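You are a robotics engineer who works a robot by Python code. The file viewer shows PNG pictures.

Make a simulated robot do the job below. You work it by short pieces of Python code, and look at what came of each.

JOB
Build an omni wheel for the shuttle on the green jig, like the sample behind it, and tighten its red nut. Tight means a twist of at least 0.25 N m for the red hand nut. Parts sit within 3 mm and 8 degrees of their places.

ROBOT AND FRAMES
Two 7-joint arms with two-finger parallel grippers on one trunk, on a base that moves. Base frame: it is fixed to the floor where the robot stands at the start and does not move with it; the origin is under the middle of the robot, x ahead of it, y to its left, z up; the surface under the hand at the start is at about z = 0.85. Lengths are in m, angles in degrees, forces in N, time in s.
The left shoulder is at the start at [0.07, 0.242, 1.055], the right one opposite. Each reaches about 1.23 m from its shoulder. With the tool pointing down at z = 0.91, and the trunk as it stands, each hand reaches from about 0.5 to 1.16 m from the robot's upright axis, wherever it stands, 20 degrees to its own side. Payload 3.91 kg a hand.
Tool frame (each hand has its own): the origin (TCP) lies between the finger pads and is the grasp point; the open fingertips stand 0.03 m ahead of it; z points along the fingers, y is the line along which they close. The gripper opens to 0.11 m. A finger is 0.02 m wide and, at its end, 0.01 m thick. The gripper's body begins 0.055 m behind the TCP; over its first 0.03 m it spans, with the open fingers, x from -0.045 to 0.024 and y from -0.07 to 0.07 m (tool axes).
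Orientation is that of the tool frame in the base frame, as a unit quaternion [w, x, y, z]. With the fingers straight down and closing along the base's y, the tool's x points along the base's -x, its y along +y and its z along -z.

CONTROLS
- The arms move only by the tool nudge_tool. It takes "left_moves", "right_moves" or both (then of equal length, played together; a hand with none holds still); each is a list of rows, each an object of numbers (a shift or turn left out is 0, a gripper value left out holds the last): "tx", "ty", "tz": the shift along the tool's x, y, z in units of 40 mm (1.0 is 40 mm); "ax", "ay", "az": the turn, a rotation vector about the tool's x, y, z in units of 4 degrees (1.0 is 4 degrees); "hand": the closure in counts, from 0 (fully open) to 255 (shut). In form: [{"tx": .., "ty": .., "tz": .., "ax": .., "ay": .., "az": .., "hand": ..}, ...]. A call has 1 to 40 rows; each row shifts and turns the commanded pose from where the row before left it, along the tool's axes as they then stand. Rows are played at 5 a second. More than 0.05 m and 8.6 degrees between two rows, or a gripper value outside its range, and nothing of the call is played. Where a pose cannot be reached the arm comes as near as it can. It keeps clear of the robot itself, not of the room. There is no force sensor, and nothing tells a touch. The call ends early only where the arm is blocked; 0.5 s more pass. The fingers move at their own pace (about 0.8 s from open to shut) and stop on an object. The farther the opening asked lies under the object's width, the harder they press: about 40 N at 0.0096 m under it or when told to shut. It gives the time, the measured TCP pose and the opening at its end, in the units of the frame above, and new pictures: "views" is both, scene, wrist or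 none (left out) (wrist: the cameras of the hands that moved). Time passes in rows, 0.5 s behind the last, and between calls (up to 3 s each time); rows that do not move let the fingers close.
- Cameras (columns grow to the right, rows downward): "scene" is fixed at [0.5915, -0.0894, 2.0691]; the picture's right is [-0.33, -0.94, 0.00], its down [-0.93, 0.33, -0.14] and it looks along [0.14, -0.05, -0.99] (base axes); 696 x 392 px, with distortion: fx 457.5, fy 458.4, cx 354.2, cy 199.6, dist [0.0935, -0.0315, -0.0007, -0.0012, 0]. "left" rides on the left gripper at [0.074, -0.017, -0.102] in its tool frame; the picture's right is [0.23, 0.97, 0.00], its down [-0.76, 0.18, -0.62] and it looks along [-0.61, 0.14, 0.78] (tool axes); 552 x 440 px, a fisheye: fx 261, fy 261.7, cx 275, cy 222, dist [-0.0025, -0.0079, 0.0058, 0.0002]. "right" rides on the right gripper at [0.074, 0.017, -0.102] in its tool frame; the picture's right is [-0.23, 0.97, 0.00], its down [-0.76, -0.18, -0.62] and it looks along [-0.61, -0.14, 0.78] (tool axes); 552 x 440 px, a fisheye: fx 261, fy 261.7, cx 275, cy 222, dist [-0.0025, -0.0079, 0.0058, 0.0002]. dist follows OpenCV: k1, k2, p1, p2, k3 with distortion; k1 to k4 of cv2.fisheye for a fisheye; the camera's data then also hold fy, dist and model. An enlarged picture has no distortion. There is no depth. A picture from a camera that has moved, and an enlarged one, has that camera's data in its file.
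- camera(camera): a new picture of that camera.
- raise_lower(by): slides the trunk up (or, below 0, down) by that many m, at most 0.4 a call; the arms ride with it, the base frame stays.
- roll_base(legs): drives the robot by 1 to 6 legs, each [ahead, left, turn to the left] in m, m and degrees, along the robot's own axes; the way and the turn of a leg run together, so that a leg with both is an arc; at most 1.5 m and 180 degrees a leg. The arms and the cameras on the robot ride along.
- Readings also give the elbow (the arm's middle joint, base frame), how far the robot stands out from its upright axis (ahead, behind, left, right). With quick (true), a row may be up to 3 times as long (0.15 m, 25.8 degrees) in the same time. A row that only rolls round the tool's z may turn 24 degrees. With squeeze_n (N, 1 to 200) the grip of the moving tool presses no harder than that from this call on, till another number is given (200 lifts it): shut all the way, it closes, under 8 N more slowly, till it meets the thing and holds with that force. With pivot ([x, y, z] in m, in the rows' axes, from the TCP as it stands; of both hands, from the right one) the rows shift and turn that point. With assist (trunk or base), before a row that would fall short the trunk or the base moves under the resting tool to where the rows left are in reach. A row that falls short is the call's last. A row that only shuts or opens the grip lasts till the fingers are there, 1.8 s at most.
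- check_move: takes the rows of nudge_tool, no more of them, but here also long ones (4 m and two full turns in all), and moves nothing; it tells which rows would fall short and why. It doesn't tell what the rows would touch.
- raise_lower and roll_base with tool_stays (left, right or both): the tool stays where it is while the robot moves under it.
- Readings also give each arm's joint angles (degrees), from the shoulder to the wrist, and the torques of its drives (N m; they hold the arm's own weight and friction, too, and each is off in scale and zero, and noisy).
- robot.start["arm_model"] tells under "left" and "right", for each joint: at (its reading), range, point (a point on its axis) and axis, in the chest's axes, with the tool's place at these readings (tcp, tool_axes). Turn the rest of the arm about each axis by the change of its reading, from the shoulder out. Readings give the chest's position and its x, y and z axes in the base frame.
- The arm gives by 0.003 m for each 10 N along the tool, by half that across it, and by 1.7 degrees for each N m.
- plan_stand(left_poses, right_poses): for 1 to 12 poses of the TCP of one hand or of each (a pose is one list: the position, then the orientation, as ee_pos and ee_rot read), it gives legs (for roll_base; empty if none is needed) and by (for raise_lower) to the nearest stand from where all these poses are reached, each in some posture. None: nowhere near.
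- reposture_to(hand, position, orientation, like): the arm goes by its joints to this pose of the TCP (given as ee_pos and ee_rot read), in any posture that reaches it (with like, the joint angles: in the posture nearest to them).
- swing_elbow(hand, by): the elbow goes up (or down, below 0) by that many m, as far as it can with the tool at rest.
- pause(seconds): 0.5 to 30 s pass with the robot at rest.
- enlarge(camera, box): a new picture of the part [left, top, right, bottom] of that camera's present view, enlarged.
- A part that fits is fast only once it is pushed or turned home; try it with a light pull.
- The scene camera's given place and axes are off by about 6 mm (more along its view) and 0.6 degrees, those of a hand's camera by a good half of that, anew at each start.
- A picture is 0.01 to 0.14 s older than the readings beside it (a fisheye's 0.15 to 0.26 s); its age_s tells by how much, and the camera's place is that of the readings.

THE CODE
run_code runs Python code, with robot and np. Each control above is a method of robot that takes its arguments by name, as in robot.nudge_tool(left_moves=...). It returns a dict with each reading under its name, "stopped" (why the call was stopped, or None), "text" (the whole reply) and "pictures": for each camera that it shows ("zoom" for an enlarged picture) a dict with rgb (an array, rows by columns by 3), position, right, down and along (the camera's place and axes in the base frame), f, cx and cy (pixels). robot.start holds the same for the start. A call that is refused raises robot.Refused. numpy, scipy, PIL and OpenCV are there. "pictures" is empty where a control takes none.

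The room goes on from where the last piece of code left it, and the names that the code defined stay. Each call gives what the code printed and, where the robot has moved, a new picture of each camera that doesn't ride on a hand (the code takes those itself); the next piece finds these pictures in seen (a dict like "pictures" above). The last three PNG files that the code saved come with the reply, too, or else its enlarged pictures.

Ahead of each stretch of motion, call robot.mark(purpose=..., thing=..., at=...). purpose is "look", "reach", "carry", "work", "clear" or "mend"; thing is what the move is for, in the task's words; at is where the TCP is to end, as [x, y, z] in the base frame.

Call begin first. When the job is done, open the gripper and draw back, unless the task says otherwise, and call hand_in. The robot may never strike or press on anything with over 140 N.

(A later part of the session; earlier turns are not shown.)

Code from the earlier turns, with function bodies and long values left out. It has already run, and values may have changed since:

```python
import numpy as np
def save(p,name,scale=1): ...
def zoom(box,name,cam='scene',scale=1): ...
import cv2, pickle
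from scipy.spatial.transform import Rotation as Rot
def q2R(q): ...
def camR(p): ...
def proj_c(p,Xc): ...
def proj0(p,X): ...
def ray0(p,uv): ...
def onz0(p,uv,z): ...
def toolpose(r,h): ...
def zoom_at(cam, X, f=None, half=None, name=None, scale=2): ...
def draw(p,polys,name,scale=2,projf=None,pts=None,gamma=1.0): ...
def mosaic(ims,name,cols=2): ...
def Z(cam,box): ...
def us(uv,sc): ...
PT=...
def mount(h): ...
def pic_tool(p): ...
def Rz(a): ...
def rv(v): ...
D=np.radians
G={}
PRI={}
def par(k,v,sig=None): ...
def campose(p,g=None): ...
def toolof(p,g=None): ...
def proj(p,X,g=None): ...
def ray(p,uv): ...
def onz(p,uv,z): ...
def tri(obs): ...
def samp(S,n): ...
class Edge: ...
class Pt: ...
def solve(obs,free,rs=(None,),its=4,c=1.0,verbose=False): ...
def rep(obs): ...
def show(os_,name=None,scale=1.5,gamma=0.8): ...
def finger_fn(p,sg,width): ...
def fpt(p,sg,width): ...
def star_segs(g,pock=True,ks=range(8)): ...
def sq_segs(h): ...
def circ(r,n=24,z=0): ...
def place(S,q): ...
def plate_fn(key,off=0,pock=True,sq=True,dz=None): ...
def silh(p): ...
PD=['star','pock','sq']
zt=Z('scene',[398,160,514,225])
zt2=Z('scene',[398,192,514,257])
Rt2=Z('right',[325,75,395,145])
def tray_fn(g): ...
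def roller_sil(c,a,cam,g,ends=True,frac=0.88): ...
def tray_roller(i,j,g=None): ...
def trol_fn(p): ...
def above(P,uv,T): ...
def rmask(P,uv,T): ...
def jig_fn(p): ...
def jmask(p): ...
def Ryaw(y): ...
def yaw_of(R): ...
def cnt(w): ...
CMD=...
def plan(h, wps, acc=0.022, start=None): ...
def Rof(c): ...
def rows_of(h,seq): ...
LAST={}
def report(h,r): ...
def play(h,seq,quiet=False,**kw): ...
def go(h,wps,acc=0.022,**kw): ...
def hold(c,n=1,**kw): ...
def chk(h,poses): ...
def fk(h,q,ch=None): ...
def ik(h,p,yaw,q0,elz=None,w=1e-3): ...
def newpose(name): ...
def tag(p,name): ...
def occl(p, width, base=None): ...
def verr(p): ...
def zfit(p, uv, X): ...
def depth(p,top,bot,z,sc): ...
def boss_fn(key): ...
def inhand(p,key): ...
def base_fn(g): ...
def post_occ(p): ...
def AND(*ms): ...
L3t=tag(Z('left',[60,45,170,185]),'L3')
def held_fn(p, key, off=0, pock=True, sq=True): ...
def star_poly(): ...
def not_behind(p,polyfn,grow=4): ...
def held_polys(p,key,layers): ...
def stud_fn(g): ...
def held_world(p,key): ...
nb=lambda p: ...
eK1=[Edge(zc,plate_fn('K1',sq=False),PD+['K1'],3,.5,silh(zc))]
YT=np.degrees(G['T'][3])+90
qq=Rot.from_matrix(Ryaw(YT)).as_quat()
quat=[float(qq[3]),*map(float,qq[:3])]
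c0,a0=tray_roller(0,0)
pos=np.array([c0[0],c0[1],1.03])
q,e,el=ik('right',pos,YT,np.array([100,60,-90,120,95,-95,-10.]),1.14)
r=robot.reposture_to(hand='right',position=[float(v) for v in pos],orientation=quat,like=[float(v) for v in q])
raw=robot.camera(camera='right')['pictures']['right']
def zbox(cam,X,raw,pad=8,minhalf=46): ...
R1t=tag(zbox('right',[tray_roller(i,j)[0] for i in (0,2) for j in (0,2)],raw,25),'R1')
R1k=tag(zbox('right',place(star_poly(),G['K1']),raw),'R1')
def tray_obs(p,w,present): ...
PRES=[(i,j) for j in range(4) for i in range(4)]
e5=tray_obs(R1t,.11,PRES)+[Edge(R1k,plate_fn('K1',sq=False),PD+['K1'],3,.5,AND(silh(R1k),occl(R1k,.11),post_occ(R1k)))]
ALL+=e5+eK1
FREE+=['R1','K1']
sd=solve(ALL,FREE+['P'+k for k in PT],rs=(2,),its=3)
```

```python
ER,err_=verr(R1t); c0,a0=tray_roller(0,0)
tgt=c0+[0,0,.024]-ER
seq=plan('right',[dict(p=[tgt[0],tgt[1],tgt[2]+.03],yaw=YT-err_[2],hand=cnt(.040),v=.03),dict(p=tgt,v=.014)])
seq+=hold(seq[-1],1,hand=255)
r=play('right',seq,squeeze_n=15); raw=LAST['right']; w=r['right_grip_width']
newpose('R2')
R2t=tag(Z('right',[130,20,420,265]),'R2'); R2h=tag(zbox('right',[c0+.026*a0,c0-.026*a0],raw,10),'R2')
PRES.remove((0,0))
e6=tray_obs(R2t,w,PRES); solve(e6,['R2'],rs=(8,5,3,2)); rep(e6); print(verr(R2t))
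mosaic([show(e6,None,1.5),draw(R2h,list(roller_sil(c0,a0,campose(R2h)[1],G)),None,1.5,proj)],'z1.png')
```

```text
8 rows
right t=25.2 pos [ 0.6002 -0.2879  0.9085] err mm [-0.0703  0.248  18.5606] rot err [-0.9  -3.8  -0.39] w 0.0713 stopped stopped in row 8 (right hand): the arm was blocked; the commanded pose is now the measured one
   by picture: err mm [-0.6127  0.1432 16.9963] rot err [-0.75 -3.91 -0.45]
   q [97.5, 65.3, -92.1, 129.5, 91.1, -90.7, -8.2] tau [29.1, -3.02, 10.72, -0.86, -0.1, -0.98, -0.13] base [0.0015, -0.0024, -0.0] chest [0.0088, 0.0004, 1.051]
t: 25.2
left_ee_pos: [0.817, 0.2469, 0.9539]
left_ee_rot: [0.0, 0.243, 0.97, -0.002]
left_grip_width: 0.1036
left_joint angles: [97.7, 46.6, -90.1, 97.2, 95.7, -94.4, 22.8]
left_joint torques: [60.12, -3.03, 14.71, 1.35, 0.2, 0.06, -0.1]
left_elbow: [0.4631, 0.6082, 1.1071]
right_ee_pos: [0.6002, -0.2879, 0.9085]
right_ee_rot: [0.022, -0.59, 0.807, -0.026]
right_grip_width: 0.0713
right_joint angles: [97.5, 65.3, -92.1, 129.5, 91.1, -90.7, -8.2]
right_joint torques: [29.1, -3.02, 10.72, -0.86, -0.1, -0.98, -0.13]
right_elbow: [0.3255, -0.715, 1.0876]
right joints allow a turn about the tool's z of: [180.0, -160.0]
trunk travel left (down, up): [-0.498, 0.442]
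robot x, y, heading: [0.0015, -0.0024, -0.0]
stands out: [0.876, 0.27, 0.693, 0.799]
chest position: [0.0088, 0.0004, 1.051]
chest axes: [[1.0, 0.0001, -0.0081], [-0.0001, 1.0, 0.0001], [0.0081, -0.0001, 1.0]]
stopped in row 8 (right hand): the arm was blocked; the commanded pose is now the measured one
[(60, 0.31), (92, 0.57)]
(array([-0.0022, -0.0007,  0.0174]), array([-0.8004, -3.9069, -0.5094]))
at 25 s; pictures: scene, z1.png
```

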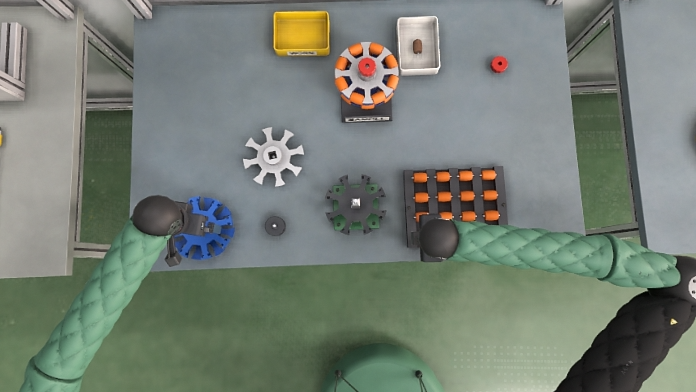

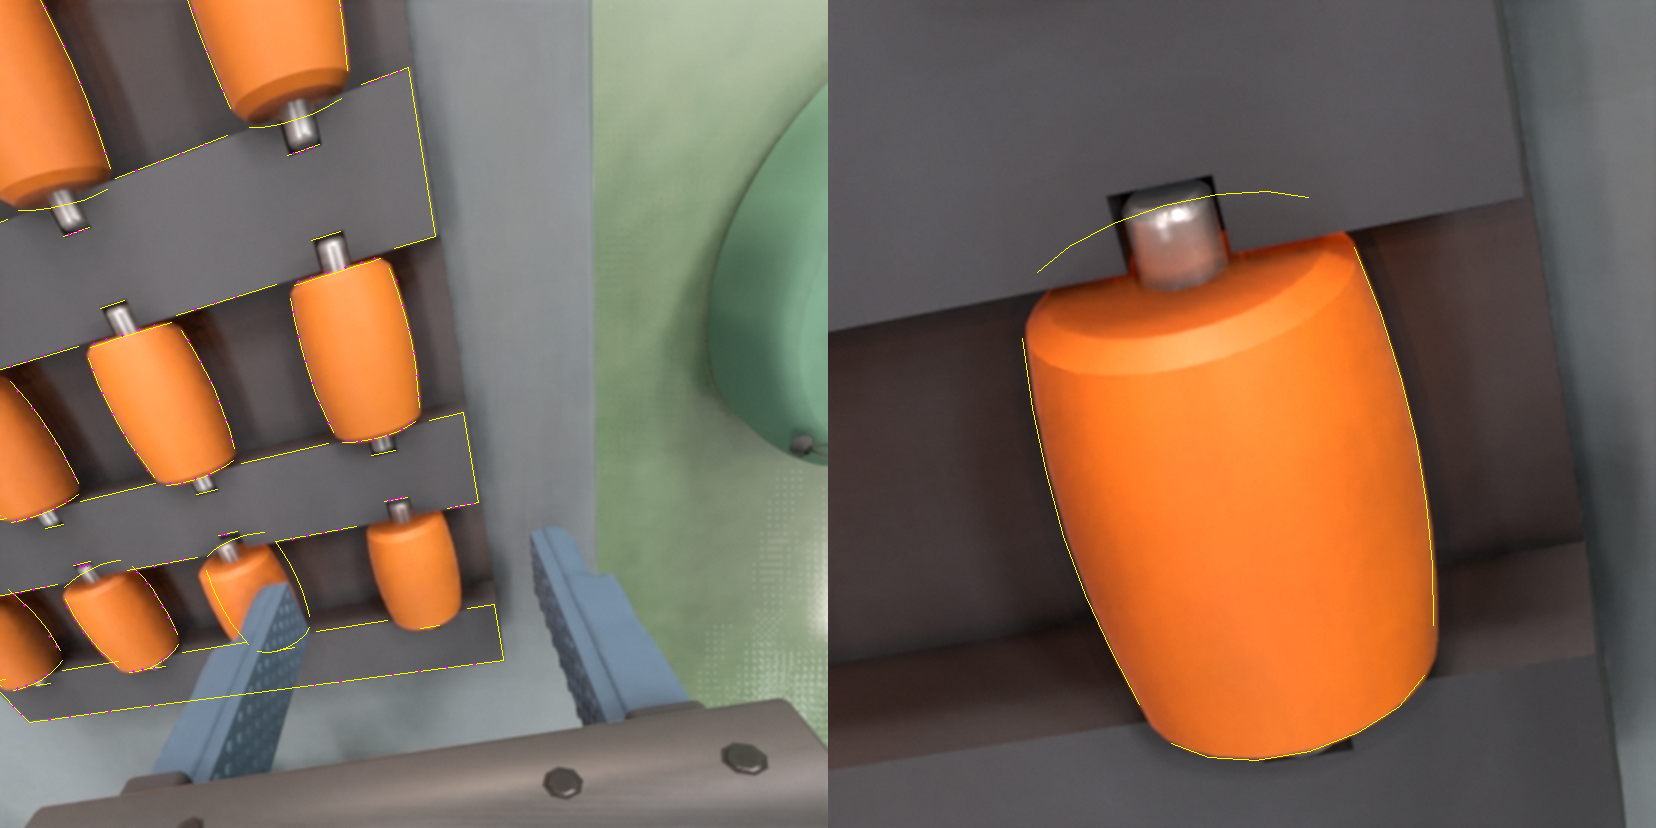

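```python
cy=CMD['right']['yaw']
CMD['right']=dict(p=np.array([0.5998,-0.2879,0.9080]),yaw=cy-0.43,tilt=np.array([-0.83,-3.86]),hand=cnt(.0713))
robot.mark(purpose='mend',thing='roller 1 in the tray',at=[float(c0[0]),float(c0[1]),0.922])
seq=plan('right',[dict(p=[tgt[0],tgt[1],.922],yaw=cy,tilt=[0,0],v=.012)])
seq+=hold(seq[-1],1,hand=cnt(.040))
r=play('right',seq,squeeze_n=200); raw=LAST['right']; w=r['right_grip_width']
newpose('R3')
c1,_=tray_roller(1,0)
R3t=tag(Z('right',[130,20,420,265]),'R3'); R3h=tag(zbox('right',[c1+.026*a0,c1-.026*a0],raw,10),'R3')
PRES=[(i,j) for j in range(4) for i in range(4)]
e7=tray_obs(R3t,w,[k for k in PRES if k!=(1,0)]); solve(e7,['R3'],rs=(8,5,3,2)); rep(e7); print(verr(R3t))
mosaic([show(e7,None,1.5),draw(R3h,list(roller_sil(c1,a0,campose(R3h)[1],G)),None,1.5,proj)],'z1.png')
```

```text
4 rows
right t=26.9 pos [ 0.5997 -0.2885  0.921 ] err mm [-0.5703 -0.352  -1.    ] rot err [ 0.14  0.39 -0.39] w 0.0405 stopped None
   by picture: err mm [-0.8741 -0.7555 -3.183 ] rot err [ 0.13  0.2  -0.42]
   q [98.0, 64.8, -91.0, 127.7, 96.3, -92.7, -9.3] tau [31.43, -4.63, 12.12, 0.65, 0.32, -0.27, -0.4] base [0.0015, -0.0024, -0.0] chest [0.009, 0.0007, 1.0514]
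[(62, 0.38), (114, 0.41)]
(array([-0.0018, -0.0012, -0.0017]), array([ 0.1188,  0.2147, -0.3712]))
at 27 s; pictures: scene, z1.png
```

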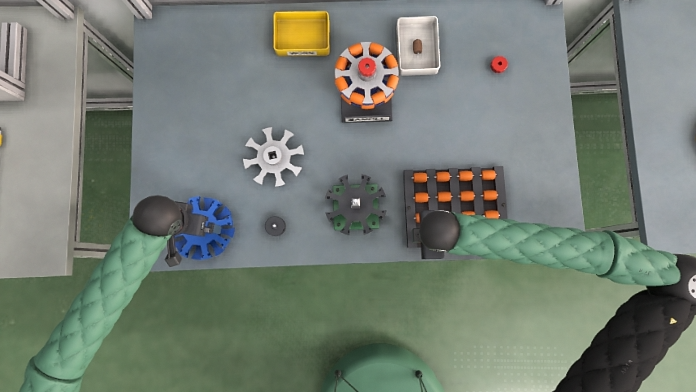

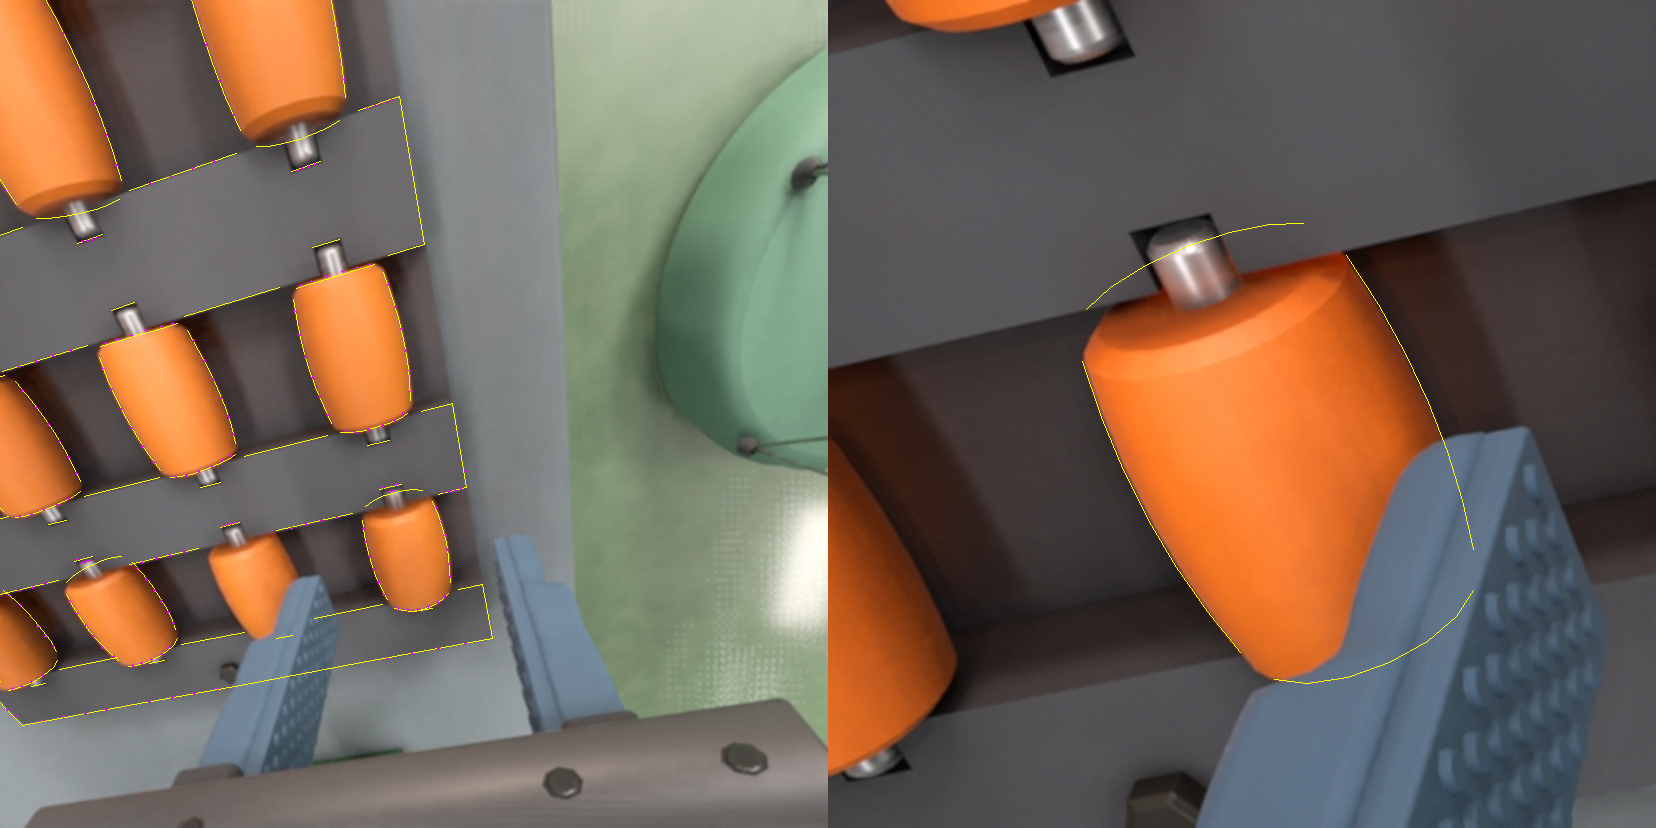

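```python
def rebase(h,dp,dr):
    c=CMD[h]; c['p']=c['p']+np.array(dp); c['tilt']=c['tilt']+np.array(dr[:2]); c['yaw']+=dr[2]
rebase('right',[-.0016,-.0011,-.0017],[.12,.22,-.38])
c0,a0=tray_roller(0,0); tgt=c0+[0,0,.024]
robot.mark(purpose='reach',thing='roller 1 in the tray',at=[float(v) for v in tgt])
seq=plan('right',[dict(p=[tgt[0],tgt[1],tgt[2]+.019],yaw=YT,tilt=[0,0],v=.014,r=.004),dict(p=tgt,v=.012)])
seq+=hold(seq[-1],1,hand=255)
r=play('right',seq,squeeze_n=15); raw=LAST['right']; w=r['right_grip_width']
newpose('R4')
R4t=tag(Z('right',[130,20,420,265]),'R4'); R4h=tag(zbox('right',[c0+.026*a0,c0-.026*a0],raw,10),'R4')
PRES.remove((0,0))
e8=tray_obs(R4t,w,PRES); solve(e8,['R4'],rs=(8,5,3,2)); rep(e8); print(verr(R4t))
mosaic([show(e8,None,1.5),draw(R4h,list(roller_sil(c0,a0,campose(R4h)[1],G)),None,1.5,proj)],'z1.png')
```

```text
4 rows
right t=30.0 pos [ 0.6012 -0.2884  0.8904] err mm [1.1468 0.8232 1.1484] rot err [-0.28 -0.2   0.26] w 0.0242 stopped None
   by picture: err mm [ 0.272  -0.2365  0.2238] rot err [-0.25 -0.23  0.21]
   q [95.3, 64.8, -91.9, 128.0, 92.8, -91.0, -9.6] tau [31.57, -2.64, 11.35, 0.67, 0.51, -0.45, -0.45] base [0.0015, -0.0024, -0.0] chest [0.0088, 0.0008, 1.0515]
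[(46, 0.28), (82, 0.6)]
(array([-0.0003, -0.0004,  0.0001]), array([-0.2733, -0.1271,  0.2267]))
at 30 s; pictures: scene, z1.png
```

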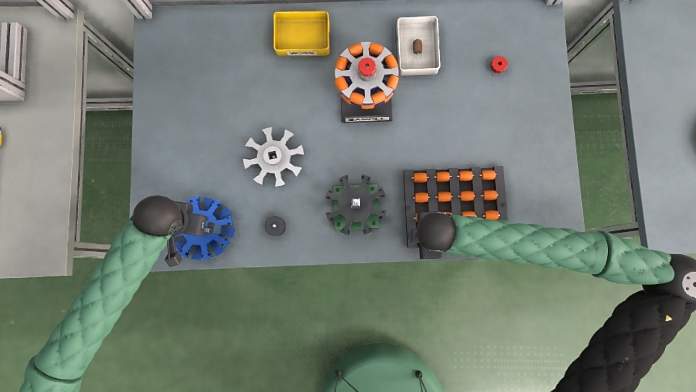

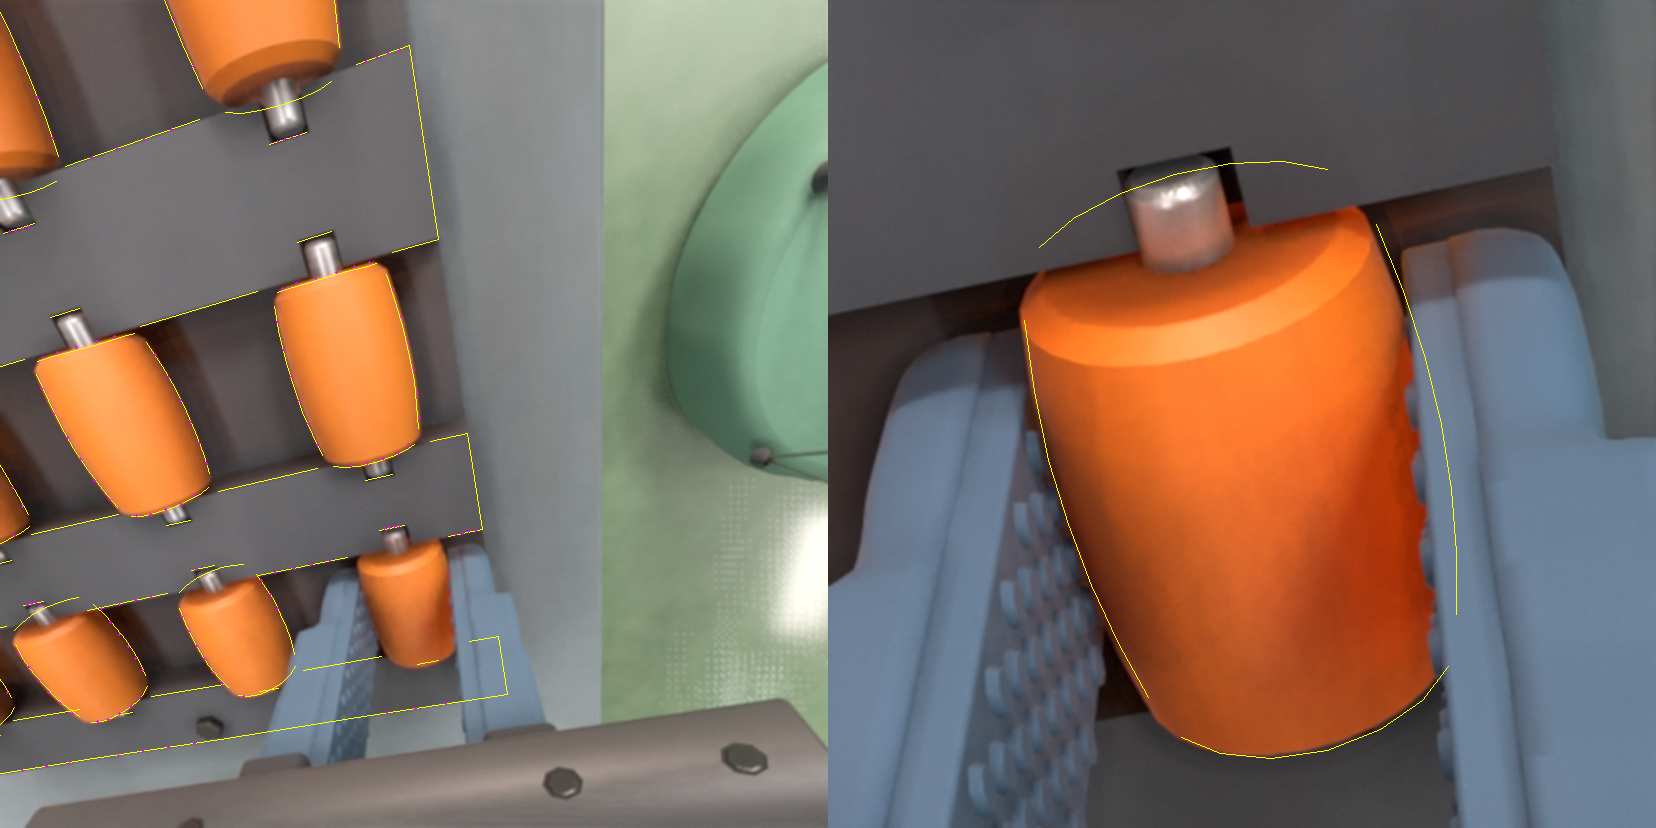

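```python
def slot(key,phi):
    q=G[key]; a=q[3]+D(phi); c=q[:3]+G['pock'][0]*np.array([np.cos(a),np.sin(a),0])
    return c,np.degrees(a)
def slot_yaw(a,lo=-25): return (a-90-lo)%180+lo
def seg_dist(a,b,c):
    d=b[:2]-a[:2]; u=np.clip((c[:2]-a[:2])@d/(d@d),0,1); return np.linalg.norm(a[:2]+u*d-c[:2])
def carry_wps(key,phi,hx=0.0,hz=.024,lift=.014):
    c,a=slot(key,phi); y=slot_yaw(a); p0=CMD['right']['p']; top=G[key][2]
    tg=c+[0,0,lift+hz]-Ryaw(y)@[hx,0,0]
    zc=top+.03+.045 if seg_dist(p0,tg,G['J'])>.062 else G['J'][2]+.075+.055
    return tg,y,[dict(z=zc,r=min(.05,zc-p0[2]-.022)),dict(p=[tg[0],tg[1],zc],yaw=y,r=min(.03,zc-tg[2]-.012)),dict(p=tg,v=.025)]
tg_,y_,wps=carry_wps('K1',180); print(tg_,y_,wps)
robot.mark(purpose='carry',thing='roller 1 into the black plate',at=[float(tg_[0]),float(tg_[1]),float(tg_[2]-.0175)])
r=go('right',wps); raw=LAST['right']; w=r['right_grip_width']
newpose('R5'); R,t=pic_tool(raw)
R5k=tag(Z('right',[110,20,440,285]),'R5'); R5h=tag(zbox('right',[t+R@[.03,0,.03],t+R@[-.024,0,.024]],raw,10),'R5')
mosaic([draw(R5k,list(plate_fn('K1')(G)),None,1.5,proj),draw(R5h,[],None,1.5,proj)],'z1.png'); save(R5h,'z2.png',2)
```

```text
[ 0.6724 -0.128   0.9417] 72.52866040730626 [{'z': np.float64(0.9786836225179857), 'r': 0.05}, {'p': [np.float64(0.6723812194903127), np.float64(-0.1279569173576607), np.float64(0.9786836225179857)], 'yaw': np.float64(72.52866040730626), 'r': np.float64(0.025000000000000033)}, {'p': array([ 0.6724, -0.128 ,  0.9417]), 'v': 0.025}]
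9 rows
right t=32.9 pos [ 0.673  -0.1264  0.9415] err mm [ 0.6188  1.5569 -0.1836] rot err [-0.18 -0.14  0.23] w 0.0242 stopped None
   by picture: err mm [0.2541 0.9627 0.8636] rot err [-0.15 -0.17  0.24]
   q [98.7, 44.2, -90.6, 116.9, 97.4, -92.1, 0.1] tau [42.27, -3.31, 13.68, -0.43, 0.27, -0.41, -0.45] base [0.0015, -0.0024, -0.0] chest [0.0106, 0.0001, 1.053]
at 33 s; pictures: scene, z1.png, z2.png
```

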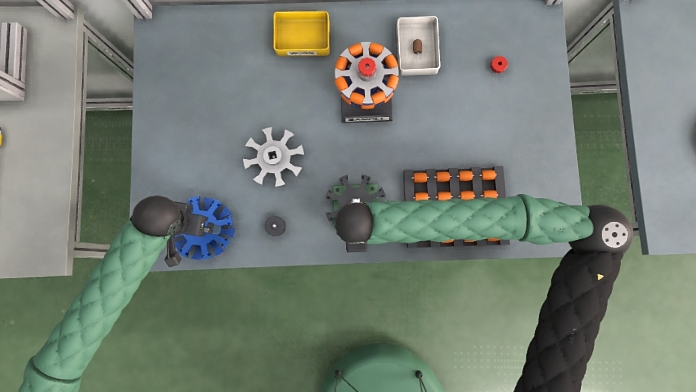

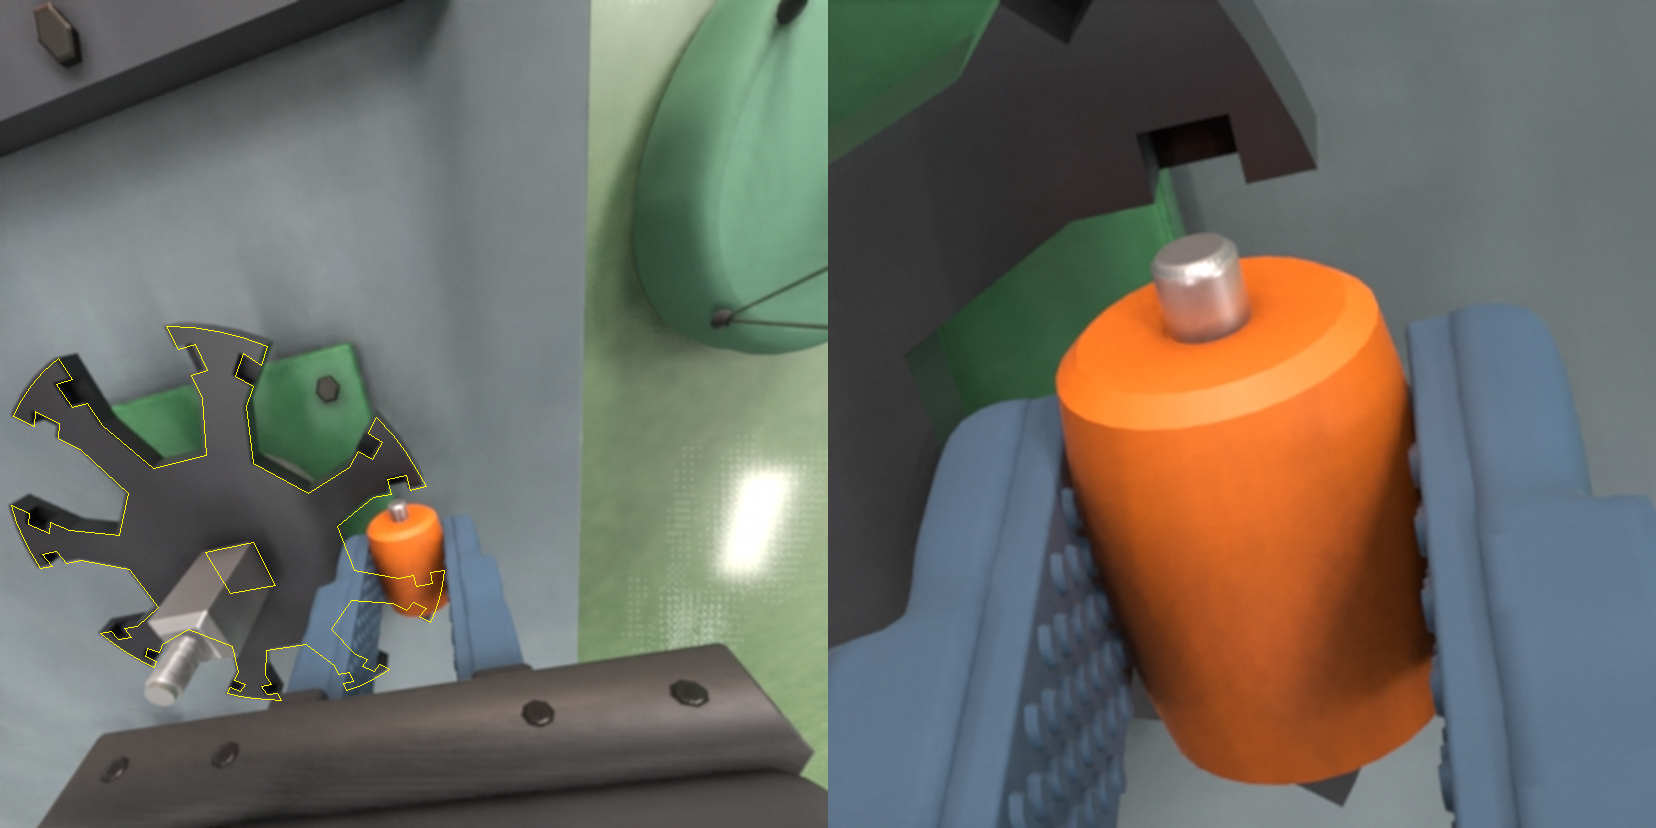

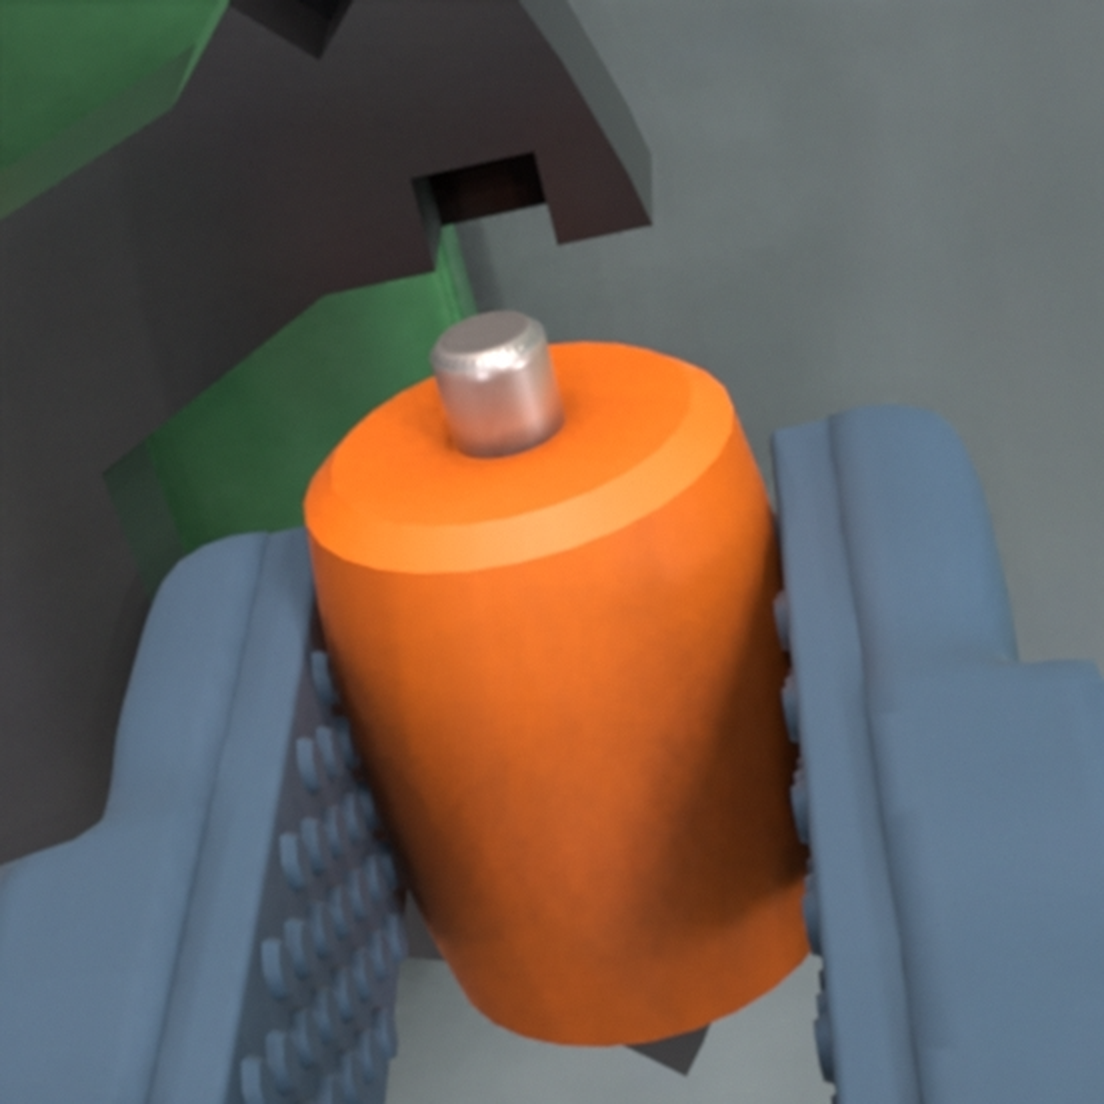

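```python
par('rs',[.01317,.0155,.0117,.0170,.0102,.0029],[.00005,.001,.001,.001,.001,.0002])
def roller_fine(c,a,cam,g,lower=True):
    r0,s1,r1,s2,r2,rp=g['rs']; v=cam-c
    if v@a<0: a=-a
    va=v@a; e1=v-va*a; d=np.linalg.norm(e1); e1=e1/d; e2=np.cross(a,e1); S=[]
    ss=np.linspace(-s1*.9,s1*.9,10); r=r0-(r0-r1)*(ss/s1)**2; dr=-2*(r0-r1)*ss/s1**2
    cs=(r+dr*(va-ss))/d; sn=np.sqrt(1-cs*cs)
    def add(C): S.append(np.stack([C[:-1],C[1:]],1))
    def arc(s_,r_,a0,a1,n): A=D(np.linspace(a0,a1,n+1)); add(c+s_*a+r_*(np.cos(A)[:,None]*e1+np.sin(A)[:,None]*e2))
    for sg in (1,-1):
        add(c+ss[:,None]*a+r[:,None]*(cs[:,None]*e1+sg*sn[:,None]*e2))
        add(c+np.array([s2+.001,s2+.0025,s2+.004])[:,None]*a+sg*rp*e2)
    arc(s1,r1,-80,80,20); arc(s2,r2,-60,60,15); arc(-s2,r2,-36,36,9)
    if lower: arc(s2,r2,115,155,5); arc(s2,r2,205,245,5)
    return np.concatenate(S)
def hr_world(p,key,g=None):
    g=g or G; R,t=toolof(p,g); q=g[key]; a=np.array([1,q[4],q[3]]); return t+R@q[:3],R@a/np.linalg.norm(a)
def hr_fn(p,key,lower=True): return lambda g: roller_fine(*hr_world(p,key,g),campose(p,g)[1],g,lower)
def hr_mask(p,key):
    def m(P,uv,T):
        R,t=toolof(p); Q=(P-t)@R; side=np.abs((T@R)[:,0])>.8*np.linalg.norm(T,axis=1)
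        return ~(side&(np.abs(Q[:,1])>.008)&(np.where(Q[:,1]>0,Q[:,0]<.0125,False)))&~((Q[:,0]<-.01)&(Q[:,1]>.0075))
    return m
def held_roller_polys(p,key):
    def f():
        c,a=hr_world(p,key); u=np.cross(a,[0,0,1]); u/=np.linalg.norm(u); w_=np.cross(a,u); A=np.linspace(0,2*np.pi,16,endpoint=False)
        S=np.concatenate([c+s_*a+r_*(np.cos(A)[:,None]*u+np.sin(A)[:,None]*w_) for s_,r_ in ((-.0225,.003),(-.017,.0117),(0,.0133),(.017,.0117),(.0225,.003))])
        return [S[cv2.convexHull(proj(p,S).astype(np.float32),returnPoints=False).ravel()]]
    return f
HRP=[.003,.0004,.001,.05,.02]
par('Hr',[0,0,.024,0,0],HRP)
def plate_obs(p,key,off,w,hkey,extra=None):
    ms=[silh(p),occl(p,w),post_occ(p),not_behind(p,held_roller_polys(p,hkey),4)]+([extra] if extra else [])
    return Edge(p,plate_fn(key,off,sq=False),PD+[key],4,.5,AND(*ms))
e9=[plate_obs(R5k,'K1',0,w,'Hr'),plate_obs(R5h,'K1',0,w,'Hr')]
solve(e9[:1],['R5'],rs=(6,4,2)); solve(e9,['R5'],rs=(4,2)); rep(e9)
eh=[Edge(R5h,hr_fn(R5h,'Hr'),['Hr','rs'],1,.5,hr_mask(R5h,'Hr'),thr=1.5)]
solve(eh,['Hr'],rs=(12,8,5)); sd=solve(eh,['Hr','rs'],rs=(5,3,2)); rep(eh); print(G['Hr']*1000,G['rs']*1000,sd['Hr']*1000)
def slot_err(p,hkey,key,phi):
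    c,a=hr_world(p,hkey); cs,ang=slot(key,phi); Rs=Rz(D(ang)); d=(c-cs)@Rs; al=a@Rs; al=al*np.sign(al[1])
    return c-cs,d,np.degrees(np.arctan2(-al[0],al[1])),np.degrees(np.arcsin(al[2]))
print('radial,tangential,up; yaw; pitch',slot_err(R5h,'Hr','K1',180),verr(R5h))
show([eh[0],e9[1]],'z1.png',2,1)
```

```text
[(155, 0.23), (25, 0.14)]
[(66, 0.18)]
[-1.0396 -0.274  23.8555  5.2292 -0.3095] [13.1643 15.5693 11.646  17.1542  9.762   3.0089] [ 0.4962  0.174   0.7952 14.0554  4.6785]
radial,tangential,up; yaw; pitch (array([0.0003, 0.0027, 0.015 ]), array([ 0.0006, -0.0026,  0.015 ]), np.float64(0.268389469741124), np.float64(-0.20408678867746816)) (array([-0.0004,  0.0018,  0.0008]), array([-0.1613, -0.1961,  0.2496]))
at 33 s; pictures: z1.png
```

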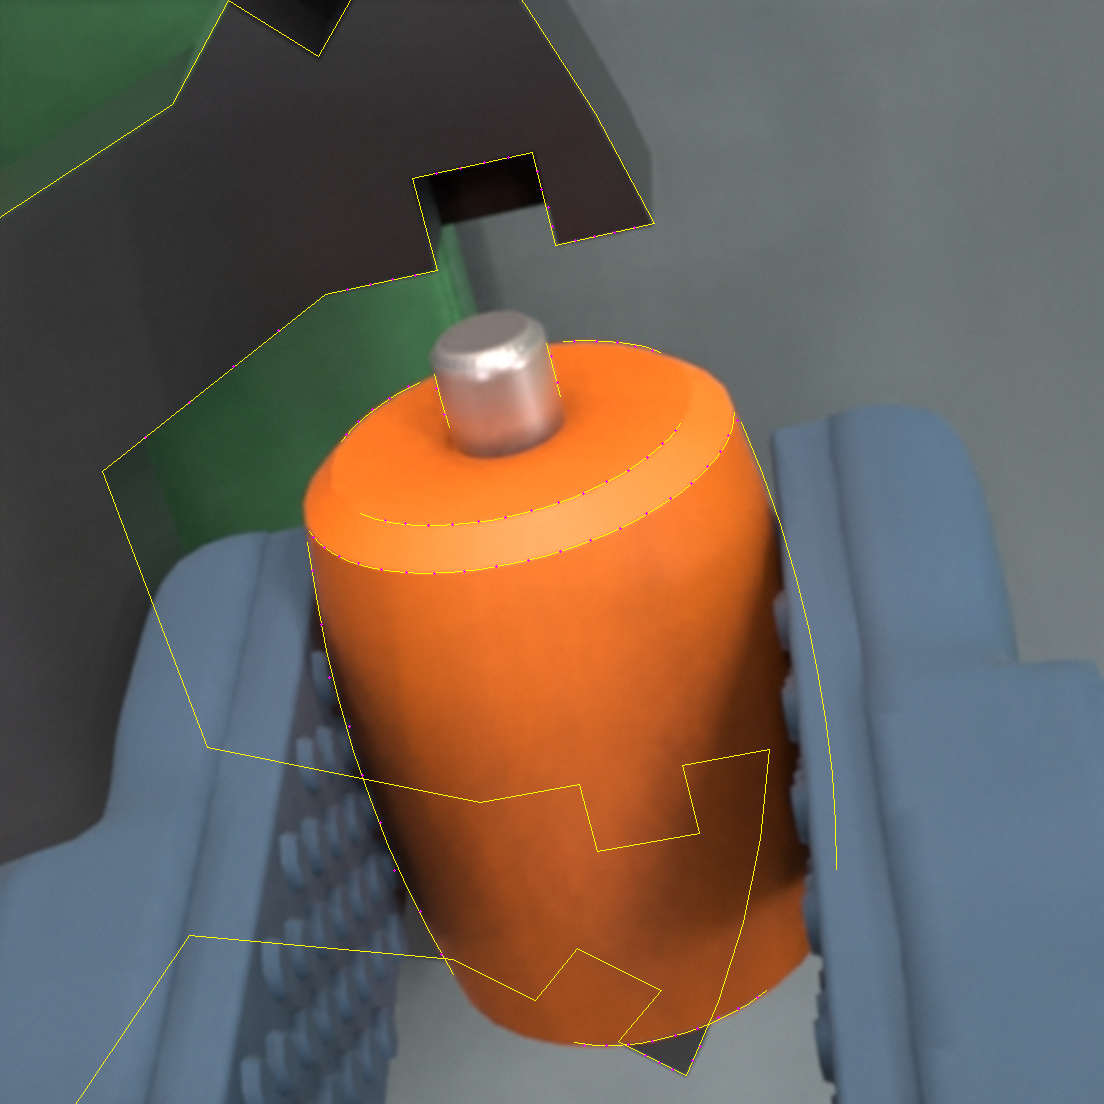

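```python
def tray_obs2(p,w,present,hkey=None):
    present=list(present)
    def fn(g):
        cam=campose(p,g)[1]; return np.concatenate([roller_fine(*tray_roller(i,j,g),cam,g,False) for i,j in present])
    def rolpolys():
        cam=campose(p)[1]; out=[]
        for i,j in present:
            S=roller_sil(*tray_roller(i,j),cam,G).reshape(-1,3); uv=proj(p,S).astype(np.float32); out.append(S[cv2.convexHull(uv,returnPoints=False).ravel()])
        return out+(held_roller_polys(p,hkey)() if hkey else [])
    def vis(P,uv,T):
        # a point under the rails' top is seen only through the channel
        t=campose(p)[1]; u=np.clip((G['T'][2]-P[:,2])/(t[2]-P[:,2]),0,1); Q=(P+(t-P)*u[:,None]-G['T'][:3])@Rz(G['T'][3])
        py=G['tg'][1]; yy=np.abs((Q[:,1]+2*py)%py-py/2); return (P[:,2]>G['T'][2])|(yy<G['tg'][2]-.0007)
    o=[Edge(p,tray_fn,['T','tg'],6,.5,AND(silh(p),occl(p,w),not_behind(p,rolpolys,3)))]
    if present: o.append(Edge(p,fn,['T','tg','rs','rz'],1,.3,AND(vis,occl(p,w)),thr=3))
    return o
ALLP=[(i,j) for j in range(4) for i in range(4)]
ALL=[o for o in ALL if 'rol' not in o.deps and o not in e5[:1]]
nR=tray_obs2(R1t,.11,ALLP)+tray_obs2(R2t,.071,[k for k in ALLP if k!=(1,0)])+tray_obs2(R3t,.04,[k for k in ALLP if k!=(1,0)])+tray_obs2(R4t,.024,[k for k in ALLP if k not in((1,0),(0,0))],'Hr')
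nR+=tray_obs2(R2h,.071,[(0,0)])
for p in (zt,zt2,Rt2,L3t): nR+=tray_obs2(p,.11 if p is not L3t else .088,ALLP)[1:] if p['cam']!='scene' else [Edge(p,(lambda g,p=p:np.concatenate([roller_fine(*tray_roller(i,j,g),campose(p,g)[1],g,False)[:22] for i,j in ALLP])),['T','tg','rs','rz'],1,.3,None,thr=3)]
par('Hr4',G['Hr']); PRI['Hr4']=(np.array([0,0,.024,0,0]),np.array(HRP))
e4h=[Edge(R4h,hr_fn(R4h,'Hr4',False),['Hr4','rs'],1,.5,hr_mask(R4h,'Hr4'),thr=1.5),tray_obs2(R4h,.024,[],'Hr4')[0]]
solve(e4h[:1],['Hr4'],rs=(8,5))
class Con:
    def __init__(s,fn,deps): s.fn,s.deps,s.w=fn,set(deps),1
    def match(s,r): pass
    def res(s,g): return np.atleast_1d(s.fn(g))
seat=Con(lambda g:(hr_world(R4h,'Hr4',g)[0][2]-g['T'][2]-g['rz'][0])/.00015,['Hr4','R4','T','rz'])
ALL+=nR+e9+eh+e4h+[seat]; FREE=[k for k in FREE if k!='rol']+['R2','R3','R4','R5','Hr','Hr4','rs']
PRI['rs']=(G['rs'].copy(),np.array([.0005]*6))
import time; t0=time.time()
sd=solve(ALL,FREE+['P'+k for k in PT],rs=(3,2),its=2); print(time.time()-t0); rep(nR+e9+eh+e4h)
for k in ('right','K1','T','tg','rz','rs','star','pock','Hr','Hr4','R4','R5'): print(k,G[k]*1000,sd[k]*1000)
print(slot_err(R5h,'Hr','K1',180),verr(R5h),verr(R4h),verr(R3h))
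print('pocket depth',depth(R5h,(413,179),(437,225),G['K1'][2],2),)
mosaic([show(nR[6:8],None,1.5),show(e4h,None,1.5)],'z1.png')
```

```text
15.970031023025513
[(209, 0.16), (706, 0.23), (86, 0.22), (322, 0.27), (88, 0.26), (331, 0.22), (69, 0.24), (209, 0.26), (14, 0.22), (58, 0.6), (264, 0.21), (232, 0.2), (241, 0.22), (484, 0.25), (157, 0.23), (22, 0.07), (66, 0.18), (56, 0.25), (8, 0.23)]
right [ 0.881  -1.8389 -0.3572 -0.2218 -0.9466 -5.5522] [0.2885 0.3185 0.5529 1.558  1.5738 1.3621]
K1 [ 739.3523 -149.0422  903.7191 -305.1505   -0.4603    1.1526] [0.4574 0.4282 0.478  1.7359 2.3233 2.0306]
T [ 650.5714 -399.2265  866.8586 -304.8433] [0.5101 0.4888 0.5643 1.3873]
tg [ 54.0819  60.0206  17.8404 104.1499 132.2333   3.4     23.3031] [0.0885 0.0869 0.0456 0.2035 0.2772 0.01   0.0099]
rz [-0.9561] [0.1653]
rs [13.0869 15.5443 11.6258 17.1312  9.7356  2.9764] [0.0522 0.0638 0.0702 0.0403 0.1088 0.0712]
star [44.1103  9.9743 60.1143 17.7962 81.0837] [0.0945 0.1397 0.2966 0.052  0.1266]
pock [70.0778  3.3956 23.1911] [0.1131 0.0518 0.0723]
Hr [-1.0321 -0.2403 23.9066  4.702   0.0782] [0.3895 0.1781 0.5988 6.0365 4.3628]
Hr4 [-0.6611 -0.1038 23.5303 -0.975  -0.9664] [0.3495 0.1703 0.4831 6.6482 4.7726]
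R4 [-0.0361 -0.0253 -0.0504 -0.1172  1.7025 -1.0725] [0.4487 0.4399 0.4487 2.3082 1.9405 1.4447]
R5 [-0.4842  0.7754  0.1112  0.0573 -0.4256 -0.3095] [0.4419 0.4458 0.5279 2.2891 2.1679 1.7347]
(array([0.0003, 0.0026, 0.015 ]), array([ 0.0005, -0.0026,  0.015 ]), np.float64(0.23049571358489596), np.float64(-0.19087159873349363)) (array([-0.0002,  0.0017,  0.001 ]), array([-0.1422, -0.1917,  0.2216])) (array([-0.0721, -0.1615, -0.0523]), array([-0.2545, -0.1354,  0.202 ])) (array([-0.0735, -0.1612, -0.0214]), array([ 0.1131,  0.1809, -0.2164]))
pocket depth (np.float64(-5.71), np.float64(1.65))
at 33 s; pictures: z1.png
```

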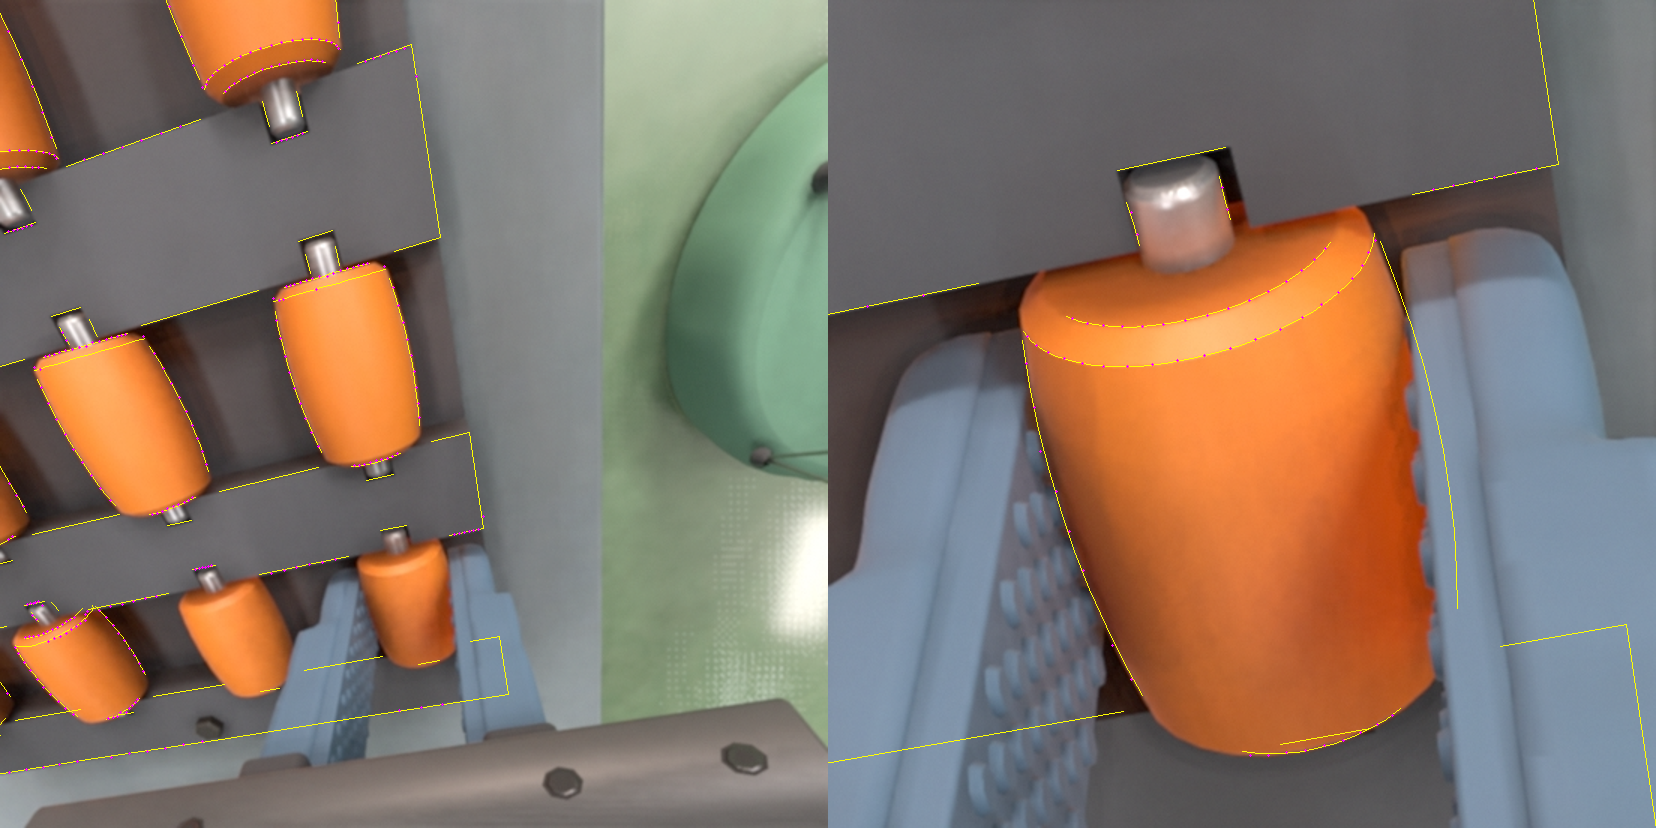

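```python
print('pocket depth',depth(R5h,(435,271),(439,226),G['K1'][2],2),depth(R5h,(557,244),(546,203),G['K1'][2],2))
def seat_seq(dw,dyaw,seatz=-.0030):
    c=CMD['right']; p=c['p']-np.r_[dw[:2],0]; z1=c['p'][2]-(dw[2]-seatz); z0=c['p'][2]
    fr=[.10,.32,.60,.85,1.0]
    return [{**c,'p':np.array([p[0],p[1],z0+(z1-z0)*f]),'yaw':c['yaw']-dyaw} for f in fr]
dw,dl,dy,dp=slot_err(R5h,'Hr','K1',180)
r=play('right',seat_seq(dw,dy)); raw=LAST['right']; w=r['right_grip_width']
def look_wheel(name,key,off,w,extra=None,hr0=None,lower=True):
    raw=LAST['right']; newpose(name); R,t=pic_tool(raw); hk='H'+name
    pk=tag(Z('right',[110,20,440,285]),name); ph=tag(Z('right',HBOX),name)
    par(hk,[0,0,.024,0,0],HRP)
    if hr0 is not None: G[hk]=hr0.copy()
    # start from the commanded pose, which is nearer than the noisy reading
    G[name][:3]=0.6*(CMD['right']['p']+EST-t)
    eh=[Edge(ph,hr_fn(ph,hk,lower),[hk,'rs'],1,.5,hr_mask(ph,hk),thr=1.5)]
    solve(eh,[hk],rs=(14,8,5,3,2),its=3)
    ep=[plate_obs(p,key,off,w,hk,extra(p) if extra else None) for p in (pk,ph)]
    solve(ep[:1],[name],rs=(6,4,2),its=3); solve(ep,[name],rs=(4,2),its=3); rep(eh+ep)
    return pk,ph,eh,ep,hk
R_,t_=pic_tool(raw); uv=proj(raw,np.array([t_+R_@[.03,0,.03],t_+R_@[-.024,0,.024]])); c_=uv.mean(0); HBOX=[int(c_[0]-46),int(c_[1]-46),int(c_[0]+46),int(c_[1]+46)]; print(HBOX)
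EST=np.array([-.0002,.0015,.0008])
pk,ph,eh,ep,hk=look_wheel('R6','K1',0,w,hr0=G['Hr'],lower=False)
print(G[hk]*1000,slot_err(ph,hk,'K1',180)[1:],verr(ph))
mosaic([show(ep[0],None,1.5),show([eh[0],ep[1]],None,1.5)],'z1.png')
```

```text
pocket depth (np.float64(6.37), np.float64(0.13)) (np.float64(5.77), np.float64(0.75))
5 rows
right t=34.2 pos [ 0.6715 -0.1291  0.9263] err mm [-0.6265  1.4815  2.6488] rot err [-0.09 -0.07  0.14] w 0.0242 stopped None
   by picture: err mm [0.5333 1.802  3.753 ] rot err [-0.07 -0.13 -0.14]
   q [97.6, 44.5, -91.0, 117.2, 96.2, -91.3, 0.5] tau [38.9, -0.68, 10.2, 0.04, -0.02, -1.34, -0.37] base [0.0015, -0.0024, -0.0] chest [0.0101, 0.0006, 1.0531]
[225, 136, 317, 228]
[(17, 0.55), (66, 0.89), (1, 1.2)]
[-0.6727 -0.443  23.4513 -6.713  -0.1294] (array([-0.0005,  0.0008, -0.0008]), np.float64(-0.37071554530211637), np.float64(0.4442289133678112)) (array([-0.0001,  0.0012,  0.0028]), array([-0.0964, -0.1055, -0.1592]))
at 34 s; pictures: scene, z1.png
```

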